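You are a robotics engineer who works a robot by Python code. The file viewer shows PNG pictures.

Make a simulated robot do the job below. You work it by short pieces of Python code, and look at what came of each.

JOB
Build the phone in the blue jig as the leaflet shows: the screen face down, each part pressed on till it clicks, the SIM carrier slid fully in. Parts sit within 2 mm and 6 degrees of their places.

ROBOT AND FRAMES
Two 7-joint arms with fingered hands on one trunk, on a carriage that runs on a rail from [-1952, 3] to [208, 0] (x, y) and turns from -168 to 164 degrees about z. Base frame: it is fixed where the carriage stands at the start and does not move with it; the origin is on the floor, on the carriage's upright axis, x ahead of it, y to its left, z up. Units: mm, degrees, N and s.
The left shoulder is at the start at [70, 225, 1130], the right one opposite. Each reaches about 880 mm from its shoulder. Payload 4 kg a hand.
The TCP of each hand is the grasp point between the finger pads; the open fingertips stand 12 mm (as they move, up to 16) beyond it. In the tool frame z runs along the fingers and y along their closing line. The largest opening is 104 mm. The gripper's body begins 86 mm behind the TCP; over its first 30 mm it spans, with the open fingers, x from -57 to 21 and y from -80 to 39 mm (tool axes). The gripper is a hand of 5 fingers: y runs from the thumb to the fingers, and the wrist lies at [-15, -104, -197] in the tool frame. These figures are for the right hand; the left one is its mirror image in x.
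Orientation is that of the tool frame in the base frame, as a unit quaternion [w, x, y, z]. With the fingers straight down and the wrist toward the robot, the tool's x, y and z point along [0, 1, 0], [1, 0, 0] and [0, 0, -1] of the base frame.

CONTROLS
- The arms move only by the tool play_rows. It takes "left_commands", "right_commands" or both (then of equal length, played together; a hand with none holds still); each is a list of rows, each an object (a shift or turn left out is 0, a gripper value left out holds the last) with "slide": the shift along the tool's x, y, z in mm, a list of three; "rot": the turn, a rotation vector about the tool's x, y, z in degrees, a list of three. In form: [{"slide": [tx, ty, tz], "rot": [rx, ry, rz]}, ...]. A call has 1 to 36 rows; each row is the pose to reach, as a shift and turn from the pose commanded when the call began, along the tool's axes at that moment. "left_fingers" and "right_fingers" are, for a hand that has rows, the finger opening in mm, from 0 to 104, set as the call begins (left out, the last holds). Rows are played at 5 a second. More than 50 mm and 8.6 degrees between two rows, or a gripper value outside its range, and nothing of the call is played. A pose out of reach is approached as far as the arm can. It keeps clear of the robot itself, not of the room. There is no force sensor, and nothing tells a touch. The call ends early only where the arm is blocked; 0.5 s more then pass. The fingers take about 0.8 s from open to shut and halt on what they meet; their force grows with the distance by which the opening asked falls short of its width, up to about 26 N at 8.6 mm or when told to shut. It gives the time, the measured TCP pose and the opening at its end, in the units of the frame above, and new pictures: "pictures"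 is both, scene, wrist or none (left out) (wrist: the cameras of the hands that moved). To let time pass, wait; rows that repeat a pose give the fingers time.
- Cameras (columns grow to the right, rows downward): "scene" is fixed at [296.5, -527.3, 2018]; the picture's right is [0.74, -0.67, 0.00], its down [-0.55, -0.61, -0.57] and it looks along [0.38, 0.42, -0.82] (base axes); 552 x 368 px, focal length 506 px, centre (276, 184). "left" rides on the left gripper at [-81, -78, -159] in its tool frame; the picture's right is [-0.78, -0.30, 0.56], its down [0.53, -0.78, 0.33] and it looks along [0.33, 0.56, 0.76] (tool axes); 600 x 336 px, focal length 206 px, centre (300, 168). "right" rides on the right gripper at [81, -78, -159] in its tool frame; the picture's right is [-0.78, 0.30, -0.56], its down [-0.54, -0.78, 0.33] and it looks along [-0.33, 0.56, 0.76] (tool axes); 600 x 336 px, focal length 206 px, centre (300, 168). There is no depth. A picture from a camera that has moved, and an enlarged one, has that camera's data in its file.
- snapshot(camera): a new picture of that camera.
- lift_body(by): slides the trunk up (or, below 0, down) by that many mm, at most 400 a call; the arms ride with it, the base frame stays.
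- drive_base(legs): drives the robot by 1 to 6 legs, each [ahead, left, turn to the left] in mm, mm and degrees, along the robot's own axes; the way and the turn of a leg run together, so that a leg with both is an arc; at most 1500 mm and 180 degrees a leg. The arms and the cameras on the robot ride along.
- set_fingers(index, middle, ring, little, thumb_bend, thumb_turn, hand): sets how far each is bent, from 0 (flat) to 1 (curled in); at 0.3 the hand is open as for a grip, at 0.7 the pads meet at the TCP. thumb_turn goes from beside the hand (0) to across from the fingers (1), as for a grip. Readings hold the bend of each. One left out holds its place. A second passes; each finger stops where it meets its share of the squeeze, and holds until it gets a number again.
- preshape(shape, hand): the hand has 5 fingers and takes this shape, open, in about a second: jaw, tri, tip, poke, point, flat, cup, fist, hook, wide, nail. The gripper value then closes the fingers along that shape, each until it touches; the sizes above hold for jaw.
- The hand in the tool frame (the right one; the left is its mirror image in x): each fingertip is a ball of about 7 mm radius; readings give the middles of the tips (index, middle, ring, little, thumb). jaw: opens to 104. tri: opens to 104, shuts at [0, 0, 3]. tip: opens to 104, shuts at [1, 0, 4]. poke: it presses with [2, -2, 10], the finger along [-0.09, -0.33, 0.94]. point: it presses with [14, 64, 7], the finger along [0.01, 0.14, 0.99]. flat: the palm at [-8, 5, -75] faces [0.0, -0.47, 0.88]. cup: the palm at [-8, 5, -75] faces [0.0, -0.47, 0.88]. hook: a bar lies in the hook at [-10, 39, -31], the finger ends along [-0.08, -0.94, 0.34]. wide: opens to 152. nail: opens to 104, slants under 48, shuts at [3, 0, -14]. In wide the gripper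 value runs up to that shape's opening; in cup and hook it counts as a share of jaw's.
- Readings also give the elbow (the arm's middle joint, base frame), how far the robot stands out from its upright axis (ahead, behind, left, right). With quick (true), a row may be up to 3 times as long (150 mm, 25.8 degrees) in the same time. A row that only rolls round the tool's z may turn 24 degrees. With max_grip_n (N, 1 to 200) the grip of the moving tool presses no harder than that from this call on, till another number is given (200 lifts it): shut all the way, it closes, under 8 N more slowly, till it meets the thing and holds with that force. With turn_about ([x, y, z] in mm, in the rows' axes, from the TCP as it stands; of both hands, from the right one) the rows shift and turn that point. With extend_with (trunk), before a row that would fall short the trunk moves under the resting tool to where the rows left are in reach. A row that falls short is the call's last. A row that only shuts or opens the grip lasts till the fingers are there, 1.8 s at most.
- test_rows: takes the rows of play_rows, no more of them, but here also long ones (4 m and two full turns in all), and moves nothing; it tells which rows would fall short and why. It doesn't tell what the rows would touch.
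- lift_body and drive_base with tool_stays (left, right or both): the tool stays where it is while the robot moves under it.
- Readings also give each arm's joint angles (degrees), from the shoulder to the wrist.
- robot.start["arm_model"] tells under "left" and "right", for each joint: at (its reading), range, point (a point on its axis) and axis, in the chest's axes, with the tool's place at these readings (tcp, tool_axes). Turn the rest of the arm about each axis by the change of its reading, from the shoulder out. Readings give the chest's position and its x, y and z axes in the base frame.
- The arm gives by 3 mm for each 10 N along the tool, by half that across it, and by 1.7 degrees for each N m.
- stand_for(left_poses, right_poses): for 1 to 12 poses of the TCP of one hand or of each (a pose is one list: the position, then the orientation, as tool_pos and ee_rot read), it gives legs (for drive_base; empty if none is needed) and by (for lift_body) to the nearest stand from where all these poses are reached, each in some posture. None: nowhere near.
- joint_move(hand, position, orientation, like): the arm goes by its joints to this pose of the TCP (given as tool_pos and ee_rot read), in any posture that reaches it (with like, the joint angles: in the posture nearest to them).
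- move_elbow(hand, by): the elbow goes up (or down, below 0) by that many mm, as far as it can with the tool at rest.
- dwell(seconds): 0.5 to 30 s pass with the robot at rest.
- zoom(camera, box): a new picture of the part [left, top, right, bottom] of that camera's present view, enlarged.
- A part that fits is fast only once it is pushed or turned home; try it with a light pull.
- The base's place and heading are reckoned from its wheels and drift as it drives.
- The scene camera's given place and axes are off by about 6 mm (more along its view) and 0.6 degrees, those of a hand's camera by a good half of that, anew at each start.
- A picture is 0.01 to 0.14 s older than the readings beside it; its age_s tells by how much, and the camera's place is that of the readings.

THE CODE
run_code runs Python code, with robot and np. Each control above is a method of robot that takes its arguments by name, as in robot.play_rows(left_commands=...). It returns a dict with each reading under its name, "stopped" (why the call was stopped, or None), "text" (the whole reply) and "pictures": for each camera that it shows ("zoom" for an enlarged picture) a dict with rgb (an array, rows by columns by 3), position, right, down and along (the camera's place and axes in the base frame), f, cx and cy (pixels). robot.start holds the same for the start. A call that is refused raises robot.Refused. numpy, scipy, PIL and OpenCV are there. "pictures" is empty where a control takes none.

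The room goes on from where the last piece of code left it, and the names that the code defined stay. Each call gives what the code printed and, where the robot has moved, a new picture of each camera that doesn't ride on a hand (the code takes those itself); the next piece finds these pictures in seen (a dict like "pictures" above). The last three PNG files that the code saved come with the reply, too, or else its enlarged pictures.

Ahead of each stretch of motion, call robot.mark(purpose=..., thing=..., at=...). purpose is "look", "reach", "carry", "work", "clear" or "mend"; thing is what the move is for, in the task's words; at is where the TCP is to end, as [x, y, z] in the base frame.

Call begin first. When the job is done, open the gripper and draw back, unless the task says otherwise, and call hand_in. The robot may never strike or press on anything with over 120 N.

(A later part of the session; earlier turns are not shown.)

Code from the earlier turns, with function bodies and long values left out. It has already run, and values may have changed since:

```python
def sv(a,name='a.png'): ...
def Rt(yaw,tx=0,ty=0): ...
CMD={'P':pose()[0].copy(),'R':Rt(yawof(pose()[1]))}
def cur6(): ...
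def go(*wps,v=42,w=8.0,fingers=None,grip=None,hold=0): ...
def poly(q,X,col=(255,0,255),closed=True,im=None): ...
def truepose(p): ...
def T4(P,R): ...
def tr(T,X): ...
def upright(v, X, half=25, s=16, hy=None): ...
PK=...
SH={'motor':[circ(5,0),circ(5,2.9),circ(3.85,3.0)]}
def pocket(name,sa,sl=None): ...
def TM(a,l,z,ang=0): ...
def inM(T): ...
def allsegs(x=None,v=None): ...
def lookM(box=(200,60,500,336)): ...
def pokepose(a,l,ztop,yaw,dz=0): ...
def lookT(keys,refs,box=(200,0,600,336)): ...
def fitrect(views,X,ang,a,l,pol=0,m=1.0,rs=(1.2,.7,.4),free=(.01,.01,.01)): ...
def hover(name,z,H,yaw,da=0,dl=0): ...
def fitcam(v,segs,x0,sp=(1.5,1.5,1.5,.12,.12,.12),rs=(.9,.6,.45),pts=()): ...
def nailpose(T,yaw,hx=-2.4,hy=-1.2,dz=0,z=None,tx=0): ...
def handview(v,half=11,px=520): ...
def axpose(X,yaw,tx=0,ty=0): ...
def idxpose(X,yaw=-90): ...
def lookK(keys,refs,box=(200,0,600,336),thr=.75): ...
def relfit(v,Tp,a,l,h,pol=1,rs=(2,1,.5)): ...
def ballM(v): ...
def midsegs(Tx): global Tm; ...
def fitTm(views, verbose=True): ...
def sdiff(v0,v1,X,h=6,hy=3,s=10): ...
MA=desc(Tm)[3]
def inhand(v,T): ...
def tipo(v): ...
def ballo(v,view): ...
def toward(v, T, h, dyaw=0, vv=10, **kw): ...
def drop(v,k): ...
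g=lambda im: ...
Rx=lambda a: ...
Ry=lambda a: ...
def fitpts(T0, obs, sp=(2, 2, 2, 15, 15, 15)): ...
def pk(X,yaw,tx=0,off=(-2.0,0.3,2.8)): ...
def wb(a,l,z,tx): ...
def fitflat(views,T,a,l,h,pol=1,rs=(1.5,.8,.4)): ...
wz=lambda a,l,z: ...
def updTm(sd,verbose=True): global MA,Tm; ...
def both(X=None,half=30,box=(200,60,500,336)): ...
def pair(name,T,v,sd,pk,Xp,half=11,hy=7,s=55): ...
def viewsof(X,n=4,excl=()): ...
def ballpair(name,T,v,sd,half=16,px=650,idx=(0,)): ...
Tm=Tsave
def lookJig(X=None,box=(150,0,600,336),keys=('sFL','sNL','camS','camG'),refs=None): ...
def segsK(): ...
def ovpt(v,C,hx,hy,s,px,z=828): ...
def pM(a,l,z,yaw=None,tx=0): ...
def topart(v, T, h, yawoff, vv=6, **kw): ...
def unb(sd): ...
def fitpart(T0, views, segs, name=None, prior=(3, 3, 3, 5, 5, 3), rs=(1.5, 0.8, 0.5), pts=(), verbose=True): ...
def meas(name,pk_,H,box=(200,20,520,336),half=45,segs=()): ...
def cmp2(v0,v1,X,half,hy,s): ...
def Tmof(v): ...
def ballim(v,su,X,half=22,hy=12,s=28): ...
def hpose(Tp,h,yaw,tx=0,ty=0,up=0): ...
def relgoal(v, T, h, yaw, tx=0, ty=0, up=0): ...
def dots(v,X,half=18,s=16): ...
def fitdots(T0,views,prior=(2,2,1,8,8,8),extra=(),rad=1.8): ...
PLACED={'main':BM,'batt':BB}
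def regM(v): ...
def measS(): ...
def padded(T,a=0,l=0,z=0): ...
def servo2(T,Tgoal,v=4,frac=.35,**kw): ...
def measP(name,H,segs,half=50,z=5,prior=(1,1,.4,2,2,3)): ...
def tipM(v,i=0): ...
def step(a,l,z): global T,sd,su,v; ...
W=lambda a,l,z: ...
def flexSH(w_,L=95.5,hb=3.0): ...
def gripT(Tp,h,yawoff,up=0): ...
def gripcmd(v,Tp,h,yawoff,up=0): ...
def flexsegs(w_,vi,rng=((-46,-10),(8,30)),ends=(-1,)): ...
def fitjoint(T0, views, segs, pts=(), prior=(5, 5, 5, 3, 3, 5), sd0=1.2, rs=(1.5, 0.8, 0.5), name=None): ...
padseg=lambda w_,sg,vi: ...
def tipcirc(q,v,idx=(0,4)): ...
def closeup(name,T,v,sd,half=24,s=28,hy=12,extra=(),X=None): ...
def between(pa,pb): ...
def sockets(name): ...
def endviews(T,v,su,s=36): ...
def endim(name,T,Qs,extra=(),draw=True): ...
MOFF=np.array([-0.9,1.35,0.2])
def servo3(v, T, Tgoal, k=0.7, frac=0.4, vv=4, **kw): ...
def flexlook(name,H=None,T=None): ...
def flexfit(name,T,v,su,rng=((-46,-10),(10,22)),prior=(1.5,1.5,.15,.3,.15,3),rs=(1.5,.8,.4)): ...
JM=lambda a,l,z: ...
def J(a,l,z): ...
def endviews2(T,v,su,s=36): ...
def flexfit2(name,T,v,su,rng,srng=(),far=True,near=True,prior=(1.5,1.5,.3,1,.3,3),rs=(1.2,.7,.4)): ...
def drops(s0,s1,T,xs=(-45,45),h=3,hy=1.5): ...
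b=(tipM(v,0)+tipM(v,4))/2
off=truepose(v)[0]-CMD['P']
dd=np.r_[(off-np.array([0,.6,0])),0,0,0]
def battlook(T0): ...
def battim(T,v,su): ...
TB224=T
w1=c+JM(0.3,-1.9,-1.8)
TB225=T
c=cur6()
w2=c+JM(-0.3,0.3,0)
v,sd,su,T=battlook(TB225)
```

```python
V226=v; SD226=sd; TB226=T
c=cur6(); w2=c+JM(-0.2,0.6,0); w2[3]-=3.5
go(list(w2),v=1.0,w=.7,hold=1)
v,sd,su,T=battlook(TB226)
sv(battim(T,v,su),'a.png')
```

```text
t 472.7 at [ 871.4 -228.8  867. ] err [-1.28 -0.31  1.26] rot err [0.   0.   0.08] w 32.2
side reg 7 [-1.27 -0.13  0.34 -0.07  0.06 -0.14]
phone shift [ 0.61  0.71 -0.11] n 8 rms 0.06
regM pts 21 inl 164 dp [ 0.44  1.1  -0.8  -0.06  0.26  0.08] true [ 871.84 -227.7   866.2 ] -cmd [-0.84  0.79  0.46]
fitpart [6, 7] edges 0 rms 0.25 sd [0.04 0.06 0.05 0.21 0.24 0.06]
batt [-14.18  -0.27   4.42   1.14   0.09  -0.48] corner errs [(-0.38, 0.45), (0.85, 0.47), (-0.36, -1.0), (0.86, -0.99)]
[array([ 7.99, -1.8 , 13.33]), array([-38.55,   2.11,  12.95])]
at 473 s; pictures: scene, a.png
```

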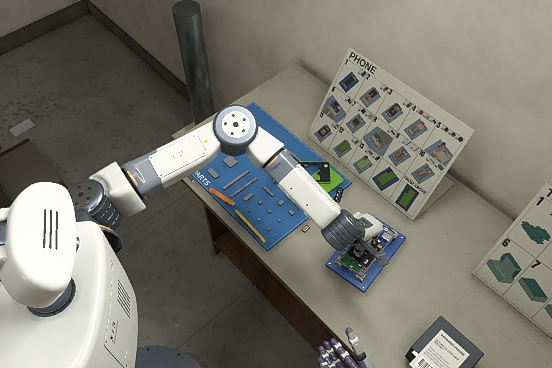

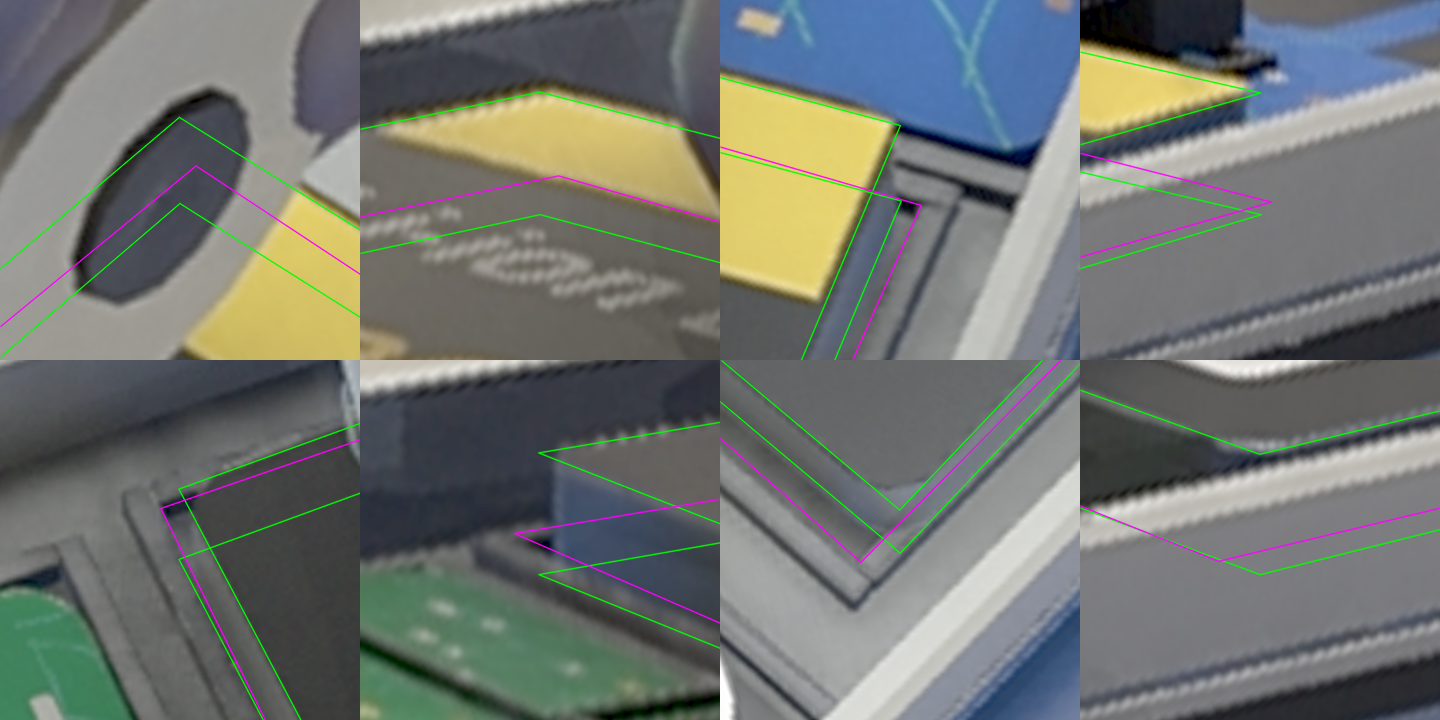

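```python
V227=v; SD227=sd; TB227=T
c=cur6()
# index ball goal (a=-19, l=-29.1), hover; hand yaw -81.5, index 1.4 deg lower
yawH=MA-90
Rh=Rt(yawH,0); print(Rt(yawH,1.4)@np.array([0,20,0]),Rt(yawH,-1.4)@np.array([0,20,0]))
txH=1.4 if (Rt(yawH,1.4)@np.array([0,20,0]))[2]<0 else -1.4
g_=np.r_[TM(-19,-29.1,16.0)[:3,3]-Rt(yawH,txH)@np.array([-0.4,19.6,3.6])-MOFF,yawH,txH,0]
w1=c+JM(0,0,5); w1[3]-=6; w2=(c+g_)/2; w2[2]=c[2]+9
robot.mark(purpose='mend',thing='battery',at=list(g_[:3]))
go(list(w1),list(w2),list(g_),v=6,w=8,fingers=27,hold=1)
v,sd,su,T=battlook(TM(-14.2,-0.2,4.8,1.2))
def hookim(T,v,su):
    out=[]
    for w_ in (v,su):
        q=upright(w_,TM(-19,-12,7)[:3,3],34,20,15); q['rgb']=g(q['rgb']).copy(); tipcirc(q,v)
        for o in SH['batt'][:1]: poly(q,tr(T,o),(0,255,0))
        out.append(q['rgb'])
    return np.vstack(out)
sv(hookim(T,v,su),'a.png')
```

```text
[  2.89 -19.78  -0.49] [  2.89 -19.78   0.49]
t 475.4 at [ 869.9 -240.4  869.5] err [-0.64 -0.66  0.18] rot err [-0.14  0.    0.05] w 28.5
side reg 7 [-0.62 -0.26 -0.26 -0.06  0.12 -0.11]
phone shift [ 0.63  0.7  -0.11] n 7 rms 0.02
regM pts 16 inl 107 dp [ 0.09  1.07  0.16 -0.1  -0.02  0.05] true [ 869.99 -239.33  869.66] -cmd [-0.55  0.41  0.35]
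fitpart [1, 7] edges 0 rms 0.20 sd [0.05 0.08 0.04 0.23 0.26 0.06]
batt [-14.36  -0.5    4.53   1.14   0.1   -0.49] corner errs [(-0.56, 0.22), (0.67, 0.24), (-0.55, -1.24), (0.69, -1.23)]
[array([-17.87, -31.58,  16.2 ]), array([-18.25,  11.29,  17.7 ])]
at 475 s; pictures: scene, a.png
```

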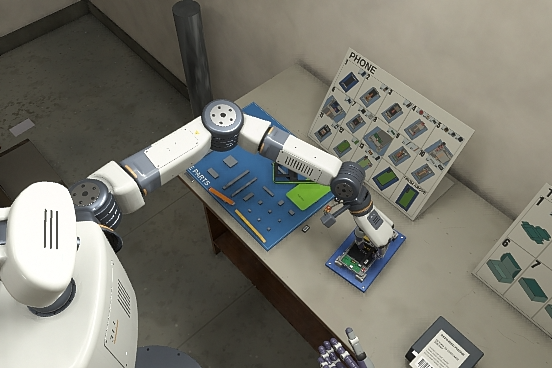

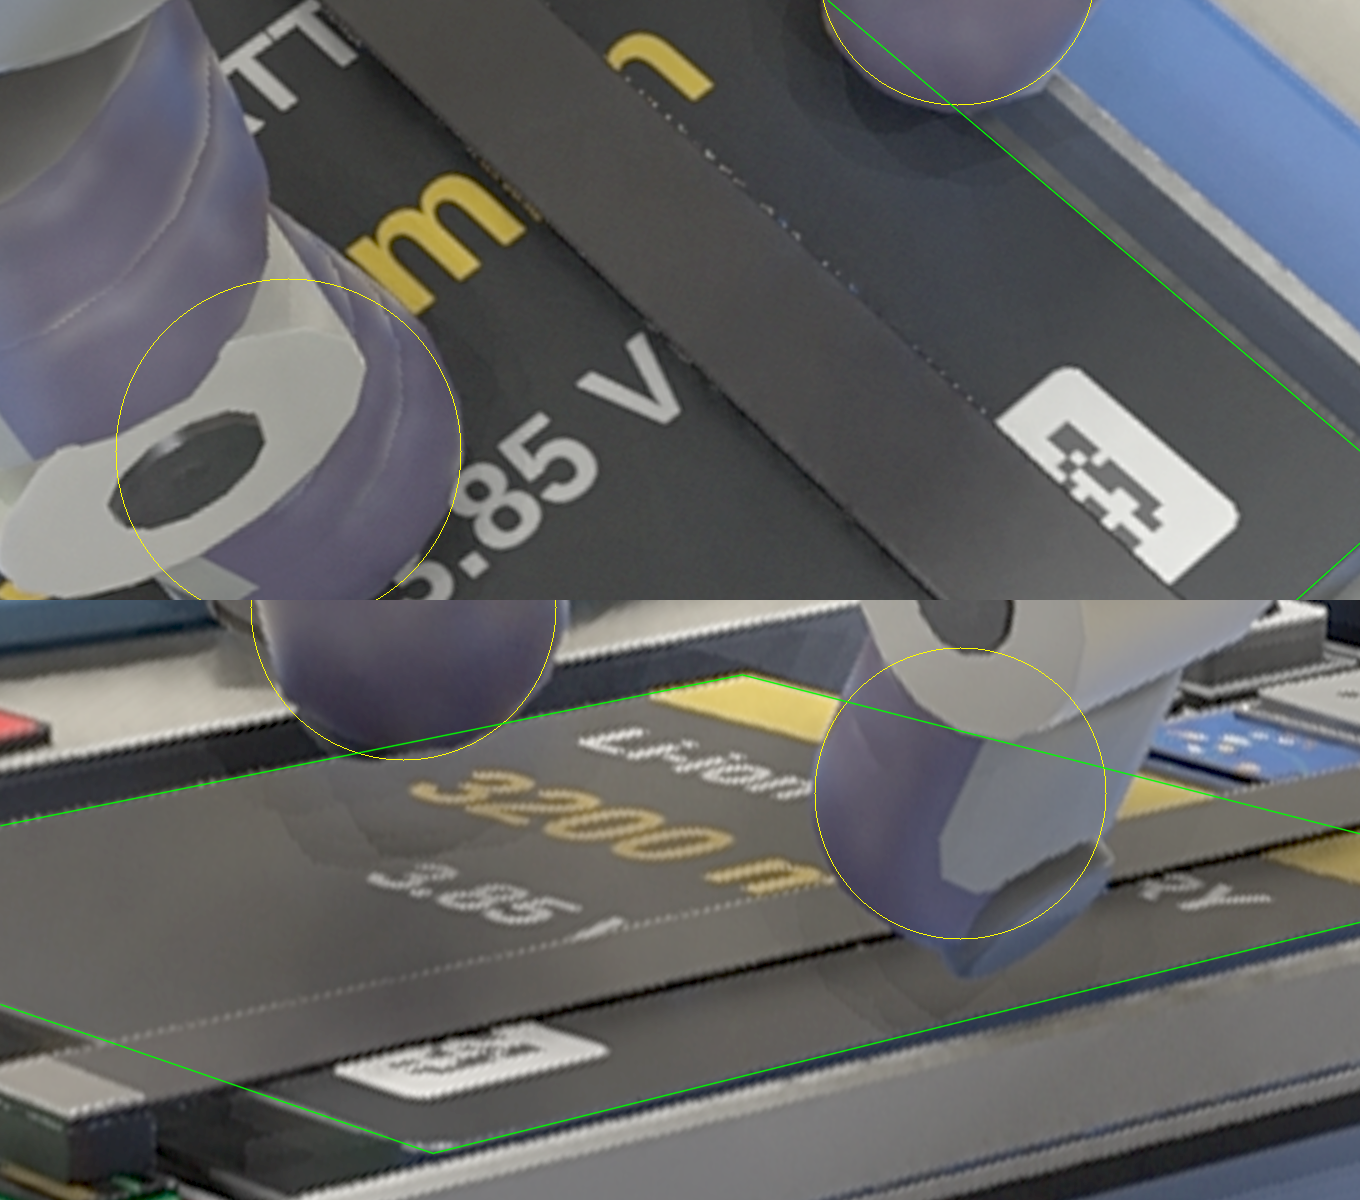

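```python
V228=v; SD228=sd; TB228=T
c=cur6(); w1=c+JM(-0.5,2.0,-1.5); w2=c+JM(-0.5,2.0,-4.8); w1[4]=w2[4]=0.9
go(list(w1),list(w2),v=1.2,hold=1)
v,sd,su,T=battlook(TB228)
sv(hookim(T,v,su),'a.png')
```

```text
t 477.2 at [ 868.7 -237.9  866.5] err [-1.04 -0.06  1.98] rot err [0.02 0.05 0.17] w 28.9
side reg 7 [-1.15 -0.25  0.06 -0.06  0.08 -0.1 ]
phone shift [ 0.66  0.69 -0.05] n 7 rms 0.04
regM pts 17 inl 133 dp [ 0.48  1.29 -0.5  -0.07 -0.06 -0.06] true [ 869.18 -236.61  866.  ] -cmd [-0.57  1.23  1.48]
fitpart [2, 5] edges 0 rms 0.42 sd [0.05 0.07 0.06 0.3  0.27 0.13]
batt [-14.2    0.02   4.75   0.53  -1.06   0.88] corner errs [(-0.08, 0.36), (0.51, 0.37), (-0.07, -0.32), (0.53, -0.31)]
[array([-18.53, -27.09,  13.38]), array([-18.67,  14.11,  13.91])]
at 477 s; pictures: scene, a.png
```

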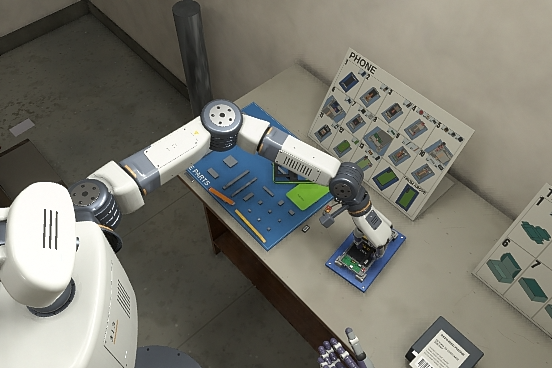

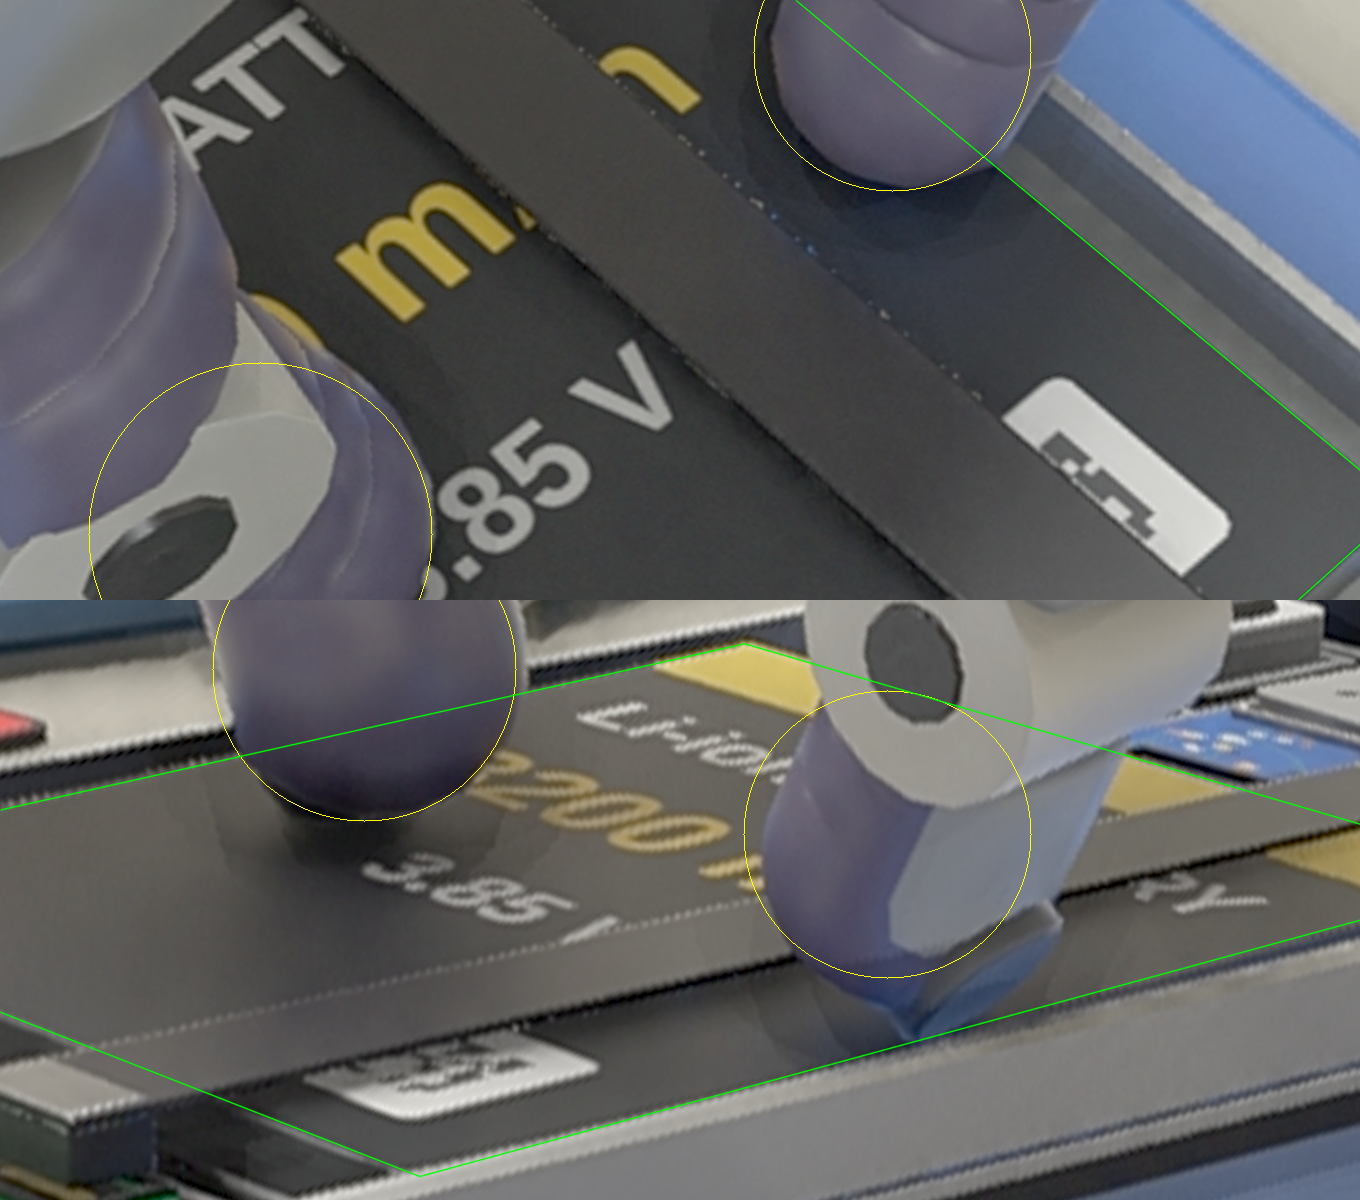

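```python
V229=v; SD229=sd
for T0 in (T,TM(-14.3,0.1,4.4,0.3)):
    T2=fitpart(T0,[v,su],(),'batt',verbose=True); print(inM(T2))
pts=[(-44,-24,4.8),(8,-27,4.8),(20,-25,4.8),(-50,30,4.2),(20,28,4.2),(-50,-28,4.8),(-28,-3,4.5),(6,18,4.3)]
for p in pts: print(p,sdiff(SD228,sd,TM(*p)[:3,3],4,1.5))
sv(battim(T2,v,su),'a.png')
```

```text
fitpart [2, 5] edges 0 rms 0.44 sd [0.05 0.07 0.06 0.31 0.27 0.13]
[-14.2    0.04   4.75   0.49  -1.06   0.9 ]
fitpart [2, 5] edges 0 rms 0.45 sd [0.05 0.07 0.06 0.31 0.28 0.13]
[-14.21   0.04   4.75   0.48  -1.06   0.9 ]
(-44, -24, 4.8) [-0.4   0.91  0.97]
(8, -27, 4.8) [-0.27  0.11  0.94]
(20, -25, 4.8) [0.12 0.01 0.98]
(-50, 30, 4.2) [-0.16 -0.64  0.98]
(20, 28, 4.2) [-0.33 -1.75  0.92]
(-50, -28, 4.8) None
(-28, -3, 4.5) [-0.23 -0.09  0.9 ]
(6, 18, 4.3) [ 0.05 -1.17  0.94]
at 477 s; pictures: a.png
```

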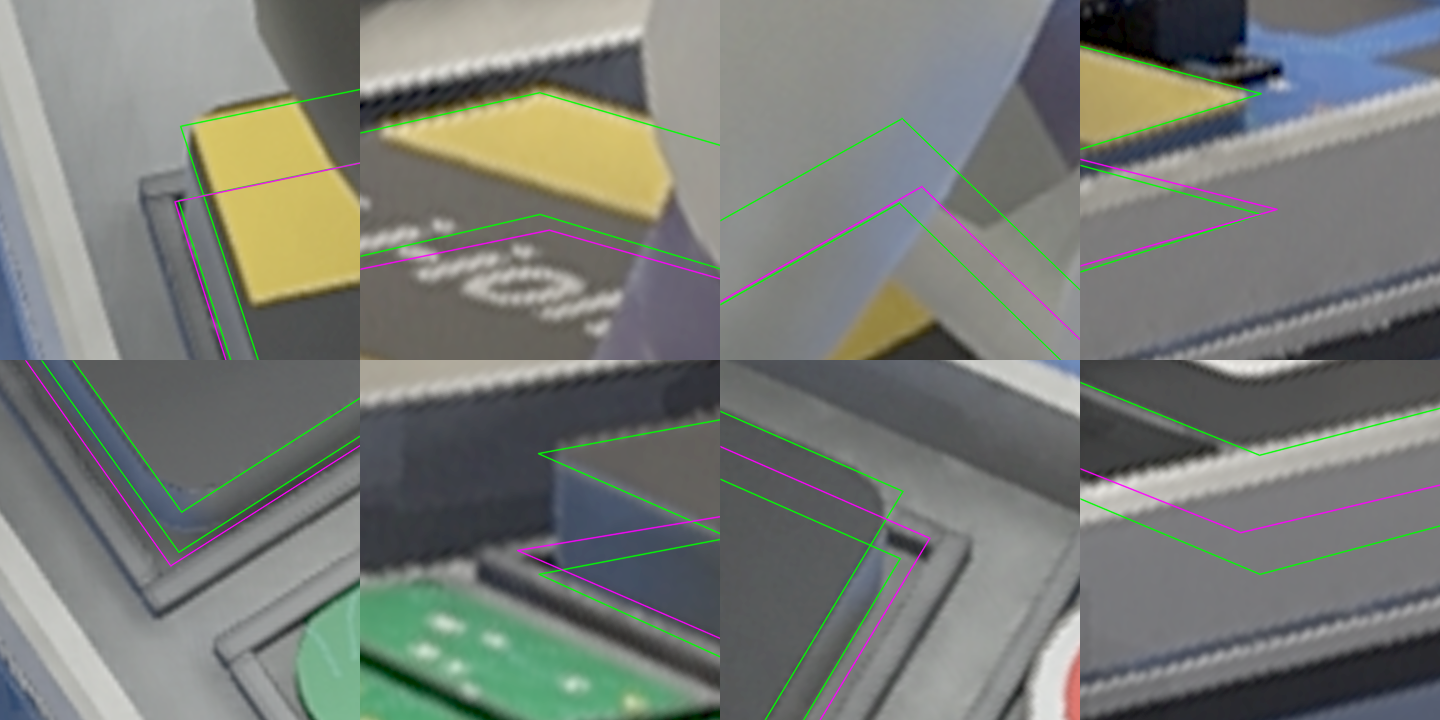

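```python
TB229=T2
c=cur6(); w2=c+JM(-2.4,0.3,0.2)
go(list(w2),v=.6,hold=1)
v,sd,su,T=battlook(TM(-14.4,0.1,4.6,0.2)@T4(np.zeros(3),Rx(0.8)))
for p in pts: print(p,sdiff(SD229,sd,TM(*p)[:3,3],4,1.5))
sv(battim(T,v,su),'a.png'); sv(hookim(T,v,su),'b.png')
```

```text
t 479.0 at [ 867.9 -236.9  866.1] err [0.57 0.99 1.38] rot err [ 0.04 -0.29  0.28] w 25.7
side reg 7 [-0.98 -0.11  0.16 -0.07  0.09 -0.1 ]
phone shift [ 0.2   0.63 -0.06] n 7 rms 0.05
regM pts 17 inl 148 dp [ 2.29  0.88 -0.49 -0.12  0.06 -0.07] true [ 867.04 -235.96  865.72] -cmd [-0.29  1.94  1.  ]
fitpart [1, 4] edges 0 rms 0.24 sd [0.07 0.08 0.09 0.44 0.61 0.17]
batt [-14.77   0.1    4.04   0.23   0.06   0.84] corner errs [(-0.48, 0.25), (-0.23, 0.25), (-0.48, -0.05), (-0.23, -0.04)]
[array([-20.05, -27.26,  12.3 ]), array([-21.05,  14.84,  12.7 ])]
(-44, -24, 4.8) [-0.92  0.29  0.99]
(8, -27, 4.8) [-0.84  0.9   0.45]
(20, -25, 4.8) [-0.97  1.12  0.85]
(-50, 30, 4.2) [-0.8   0.52  0.99]
(20, 28, 4.2) None
(-50, -28, 4.8) [-0.93  0.23  0.98]
(-28, -3, 4.5) [-1.81  0.4   0.98]
(6, 18, 4.3) [-0.67  1.23  0.97]
at 479 s; pictures: scene, a.png, b.png
```

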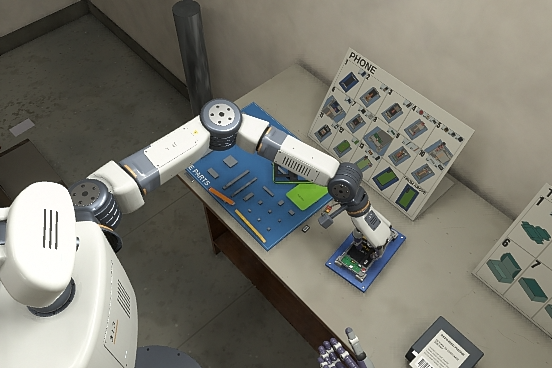

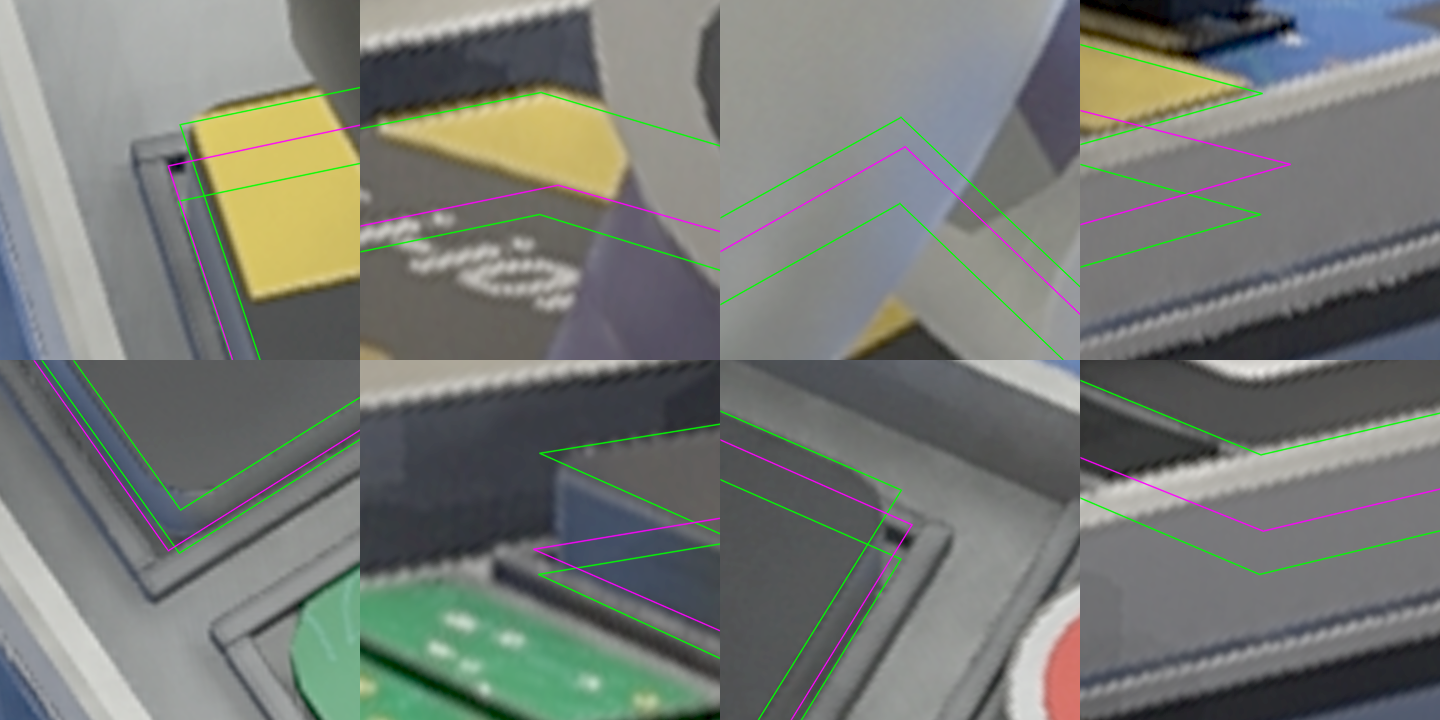

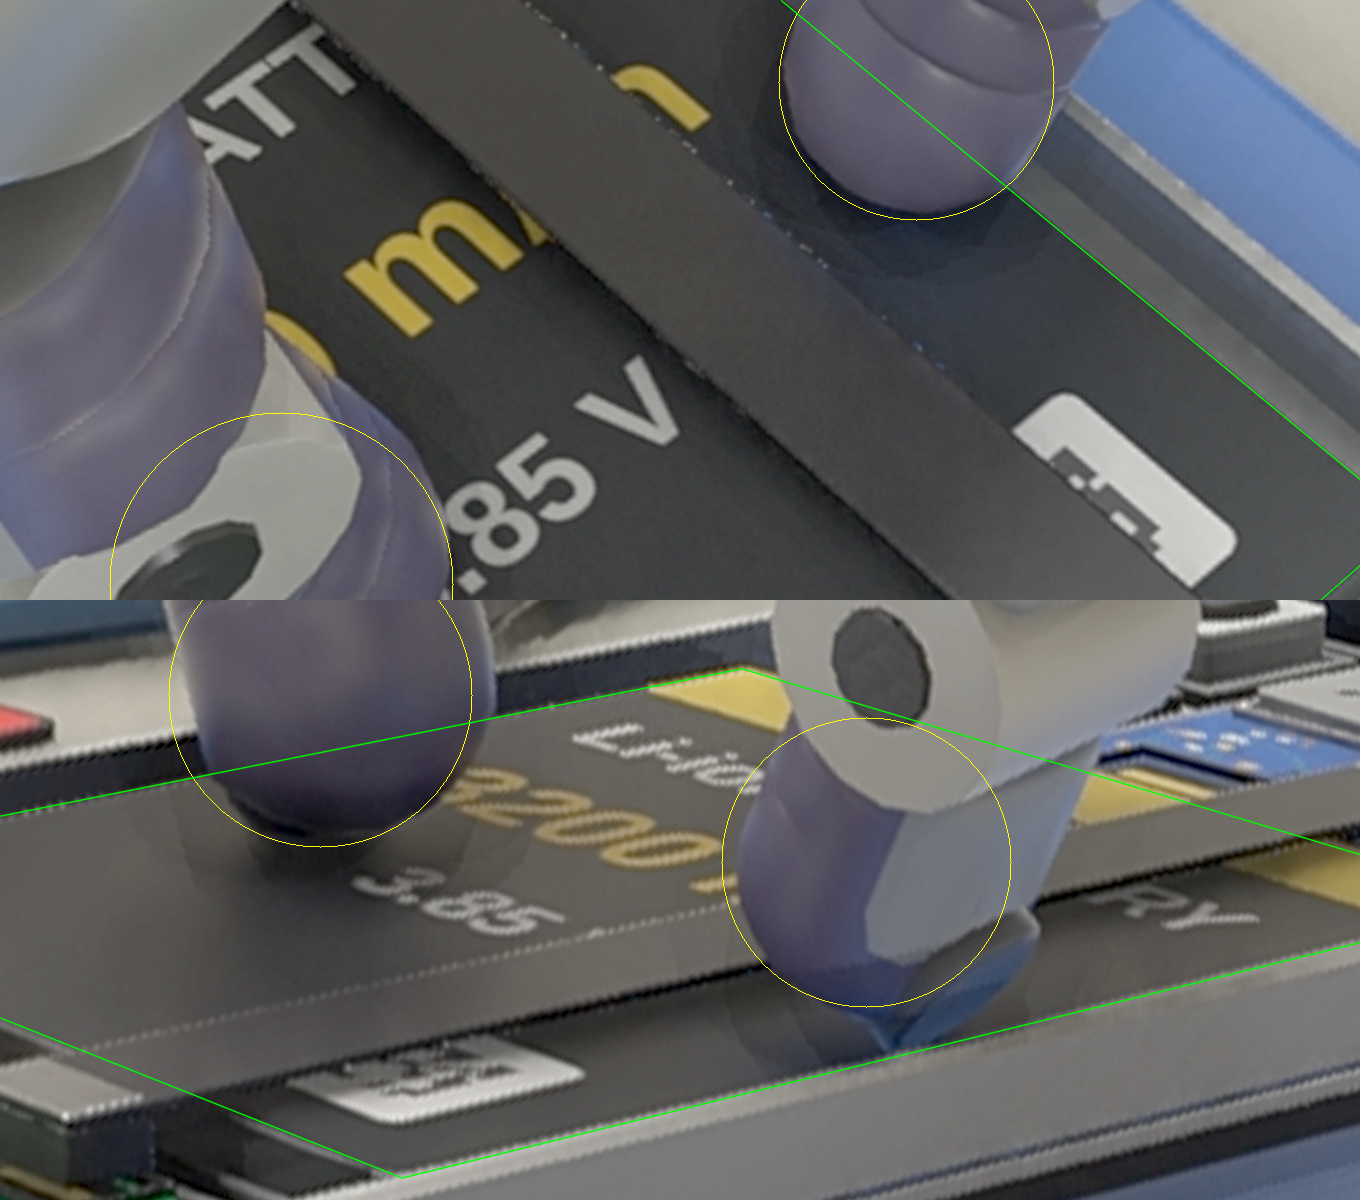

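```python
V230=v; SD230=sd; TB230=T
c=cur6(); w1=c+JM(0.4,0,-1.5); w1[4]=-0.6; w2=w1+JM(0,0,-6)
robot.mark(purpose='work',thing='battery',at=list(w2[:3]))
go(list(w1),list(w2),v=1.6,hold=1)
v,sd,su,T=battlook(TM(-14.6,0.1,3.7,0.2))
pts=[(-44,-24,3.8),(8,-27,3.8),(20,-25,3.8),(-50,30,4.2),(20,28,4.2),(-50,-28,3.8),(6,18,4.2)]
for p in pts: print(p,sdiff(SD230,sd,TM(*p)[:3,3],4,1.5))
sv(battim(T,v,su),'a.png')
```

```text
t 480.9 at [ 866.4 -237.4  865.9] err [-1.31  0.44  8.68] rot err [ 0.14  0.05 -0.18] w 28.0
side reg 7 [-2.22  0.26  0.87 -0.08  0.02 -0.11]
phone shift [ 0.17 -0.   -0.03] n 7 rms 0.03
regM pts 17 inl 131 dp [ 0.85  0.14 -1.14 -0.12 -0.07 -0.1 ] true [ 867.25 -237.26  864.76] -cmd [-0.46  0.59  7.54]
fitpart [2, 2] edges 0 rms 0.09 sd [0.07 0.09 0.12 0.38 0.45 0.19]
batt [-14.48   0.09   3.72   0.28  -0.26   0.05] corner errs [(-0.21, 0.27), (0.1, 0.27), (-0.21, -0.09), (0.1, -0.09)]
[array([-20.87, -25.42,  11.1 ]), array([-20.72,  14.78,  11.22])]
(-44, -24, 3.8) [0.66 0.21 1.  ]
(8, -27, 3.8) [0.71 0.12 0.99]
(20, -25, 3.8) [0.66 0.07 0.98]
(-50, 30, 4.2) [0.55 0.69 0.98]
(20, 28, 4.2) [-0.16  0.61  0.76]
(-50, -28, 3.8) [0.68 0.19 1.  ]
(6, 18, 4.2) [0.51 0.55 0.77]
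at 481 s; pictures: scene, a.png
```

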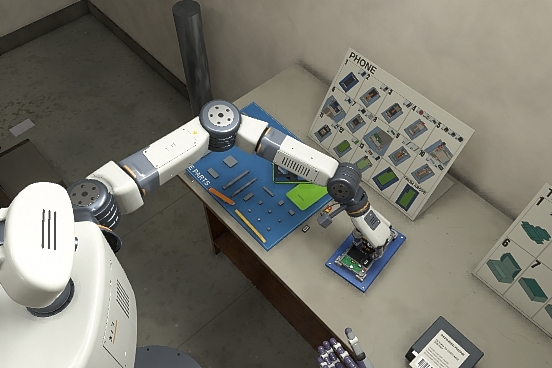

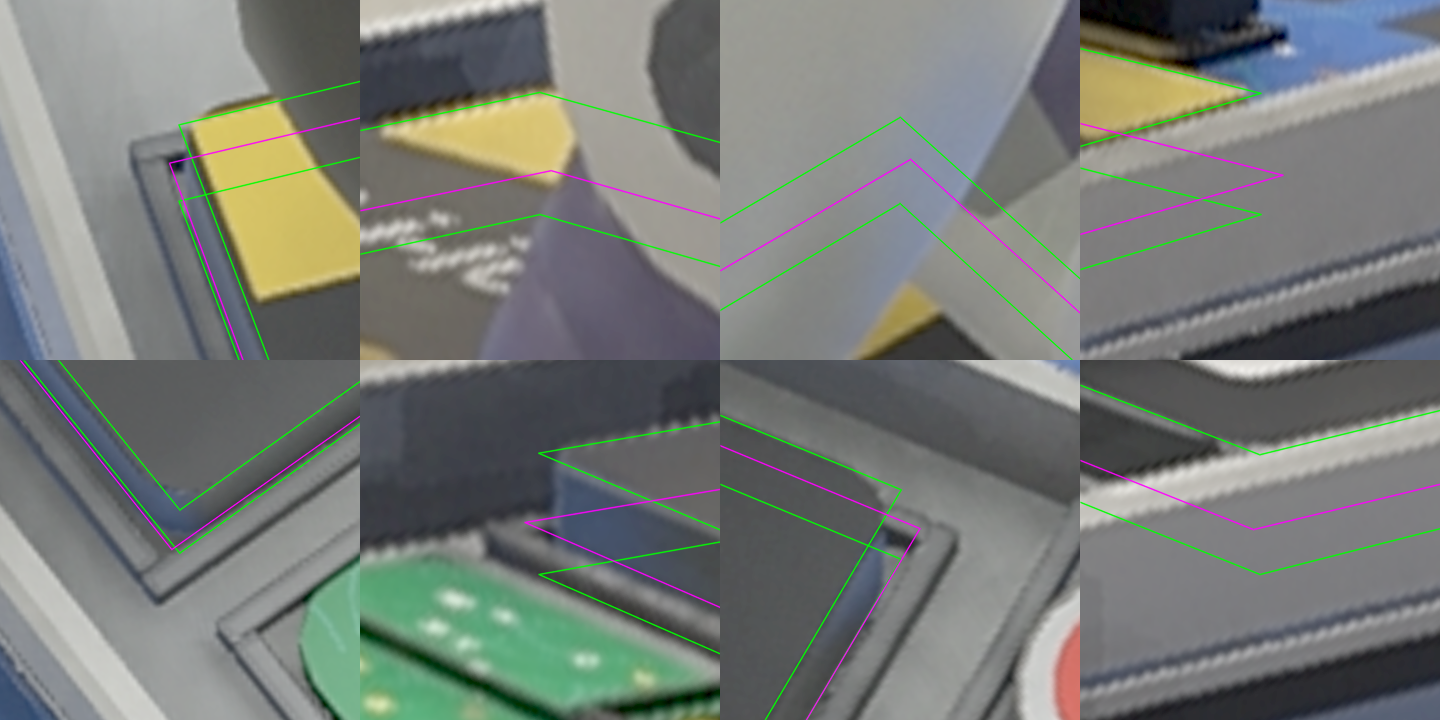

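```python
V231=v; SD231=sd; TB231=T
c=cur6(); w0=c+JM(0,0,8); w1=c+JM(0,0,14); w1[3]+=5; w1[4]=0
g_=np.r_[TM(-14,-14.9,16.8)[:3,3]-Rt(7.5)@np.array([-0.5,-0.8,3.5])-np.array([-0.3,0.6,0.2]),7.5,0,0]
w2=(w1+g_)/2; w2[2]=g_[2]+5
robot.mark(purpose='clear',thing='battery',at=list(g_[:3]))
go(list(w0),list(w1),list(w2),list(g_),v=5,w=8,hold=1)
v,sd,su,T=battlook(TB231)
for p in pts: print(p,sdiff(SD231,sd,TM(*p)[:3,3],4,1.5))
TB=T
RG=((-46,-35),(-15,15),(32,46)); SG=((-46,-35),(-15,10),(30,45))
T=flexfit2('fk',TM(-14.1,-15,5.7,-0.4),v,su,RG,SG)
sv(endim('fk',T,endviews2(T,v,su),extra=sockets('fk')),'a.png')
```

```text
t 484.3 at [ 875.3 -242.4  868.6] err [-0.38  1.36 -0.92] rot err [ 0.1  -0.24 -0.04] w 28.0
side reg 7 [-0.68 -0.42  0.18 -0.1   0.11 -0.09]
phone shift [ 0.01  0.01 -0.01] n 6 rms 0.04
regM pts 20 inl 170 dp [ 0.34  0.04 -0.3   0.02  0.12 -0.14] true [ 875.64 -242.36  868.3 ] -cmd [-0.04  1.4  -1.22]
fitpart [3, 4] edges 0 rms 0.31 sd [0.06 0.09 0.07 0.48 0.4  0.07]
batt [-14.33   0.24   3.71   0.25  -0.25   0.11] corner errs [(-0.05, 0.39), (0.22, 0.4), (-0.05, 0.07), (0.22, 0.08)]
[array([  8.44, -14.17,  15.67]), array([-34.86, -13.73,  14.89])]
(-44, -24, 3.8) [-0.02 -0.11  1.  ]
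(8, -27, 3.8) [ 0.01 -0.09  0.96]
(20, -25, 3.8) [-0.24 -0.01  0.98]
(-50, 30, 4.2) [-0.02 -0.13  0.98]
(20, 28, 4.2) [-0.11 -0.03  0.71]
(-50, -28, 3.8) [-0.2  -0.11  0.99]
(6, 18, 4.2) [-0.04 -0.02  0.91]
fk [-13.65 -14.85   5.79  -0.75  -0.12   1.04] end errors far [ 0.17 -0.37] near [0.38 0.23] z 5.88 5.69
at 484 s; pictures: scene, a.png
```

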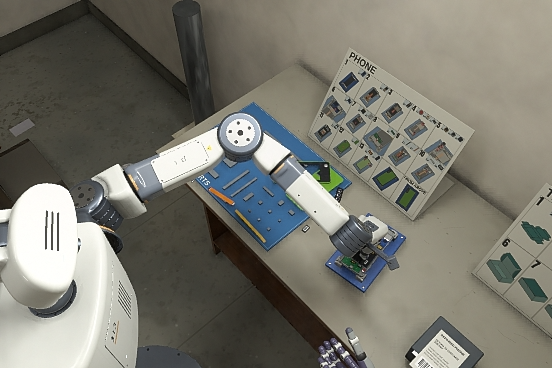

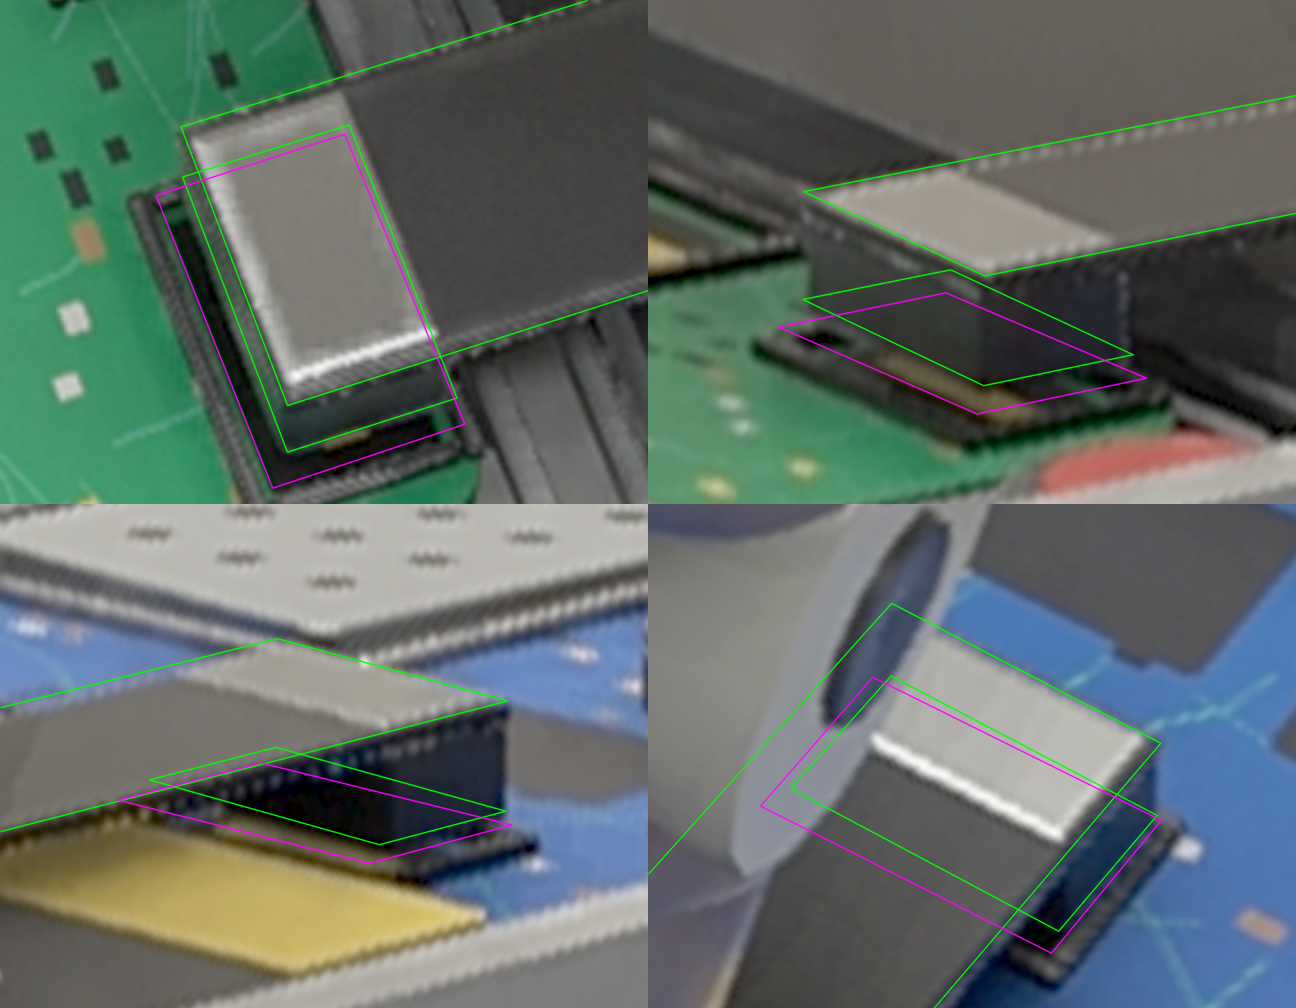

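```python
V232=v; SD232=sd; T232=T; BB=np.linalg.inv(Tm)@TM(-14.4,0.15,3.72,0.25); PLACED['batt']=BB
c=cur6(); w1=c+JM(0,0,-2.6); w2=c+JM(-0.5,0.0,-3.0); w2[3]+=0.35
robot.mark(purpose='work',thing='black flex cable',at=list(w2[:3]))
go(list(w1),v=.9,hold=1); go(list(w2),v=.5,hold=1)
v,sd,su,_=flexlook('fk')
print([tipM(v,i) for i in (0,4)])
print(drops(SD232,sd,T232))
T=flexfit2('fk',TM(-13.8,-14.8,5.4,-0.5),v,su,RG,SG)
sv(endim('fk',T,endviews2(T,v,su),extra=sockets('fk')),'a.png')
```

```text
t 485.4 at [ 874.4 -242.4  866.7] err [-1.27  1.36 -0.22] rot err [ 0.11 -0.4  -0.12] w 27.9
t 486.5 at [ 873.8 -243.4  865.9] err [-1.38  0.43 -0.62] rot err [ 0.01 -0.16  0.18] w 29.4
side reg 7 [-0.99 -0.09  0.2  -0.1   0.09 -0.12]
phone shift [0.1  0.2  0.05] n 6 rms 0.04
regM pts 21 inl 164 dp [ 0.72  0.05  0.24  0.05 -0.02 -0.03] true [ 874.52 -243.35  866.14] -cmd [-0.66  0.49 -0.38]
[array([  5.6 , -14.72,  13.82]), array([-34.51, -14.67,  14.31])]
[array([-0.07,  1.08,  0.96]), array([0.11, 1.12, 0.9 ])]
fk [-14.04 -14.76   4.77  -1.07  -0.21   3.14] end errors far [-0.22 -0.54] near [-0.    0.57] z 4.94 4.61
at 487 s; pictures: scene, a.png
```

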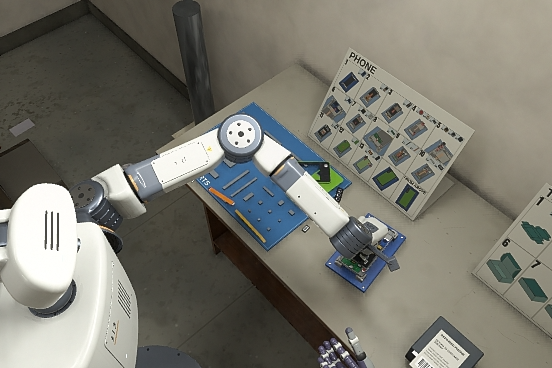

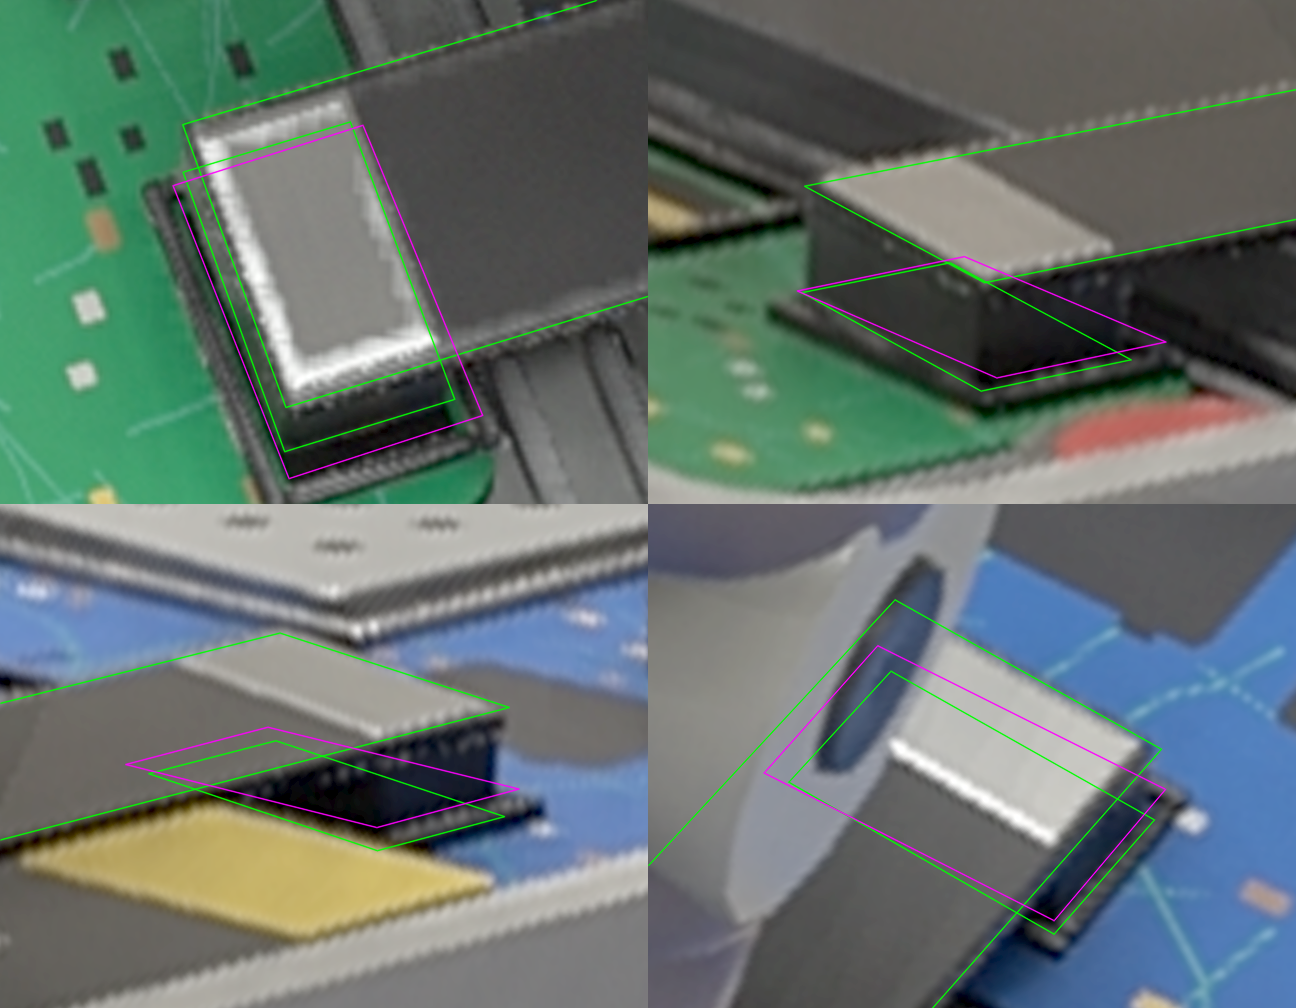

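```python
V233=v; SD233=sd; T233=T
c=cur6(); w1=c+JM(0.1,-0.2,-0.4); w1[3]+=1.2; w2=w1+JM(0.2,0.2,-6.5)
go(list(w1),v=.5,w=.6); go(list(w2),v=2,hold=1)
v,sd,su,_=flexlook('fk')
print([tipM(v,i) for i in (0,4)])
print(drops(SD233,sd,T233))
T=flexfit2('fk',TM(-14,-14.8,4.6,-0.6),v,su,RG,SG)
sv(endim('fk',T,endviews2(T,v,su),extra=sockets('fk')),'a.png')
```

```text
t 487.9 at [ 875.5 -244.4  866.7] err [ 0.19 -0.38  0.58] rot err [ 0.11 -0.4   0.03] w 27.9
t 489.4 at [ 874.4 -244.5  865.4] err [-1.06 -0.7   5.78] rot err [-0.4  -0.11 -0.04] w 26.3
side reg 7 [-2.19  0.17  0.8  -0.1   0.02 -0.13]
phone shift [0.19 0.08 0.08] n 6 rms 0.03
regM pts 25 inl 175 dp [0.57 0.51 0.47 0.12 0.06 0.04] true [ 874.97 -243.99  865.87] -cmd [-0.49 -0.19  6.25]
[array([  7.14, -15.65,  12.6 ]), array([-34.17, -15.43,  13.4 ])]
[array([0.26, 0.45, 0.95]), array([-0.14,  0.13,  0.92])]
fk [-13.76 -14.7    4.4   -0.32  -0.2    1.11] end errors far [0.07 0.11] near [0.27 0.04] z 4.55 4.24
at 489 s; pictures: scene, a.png
```

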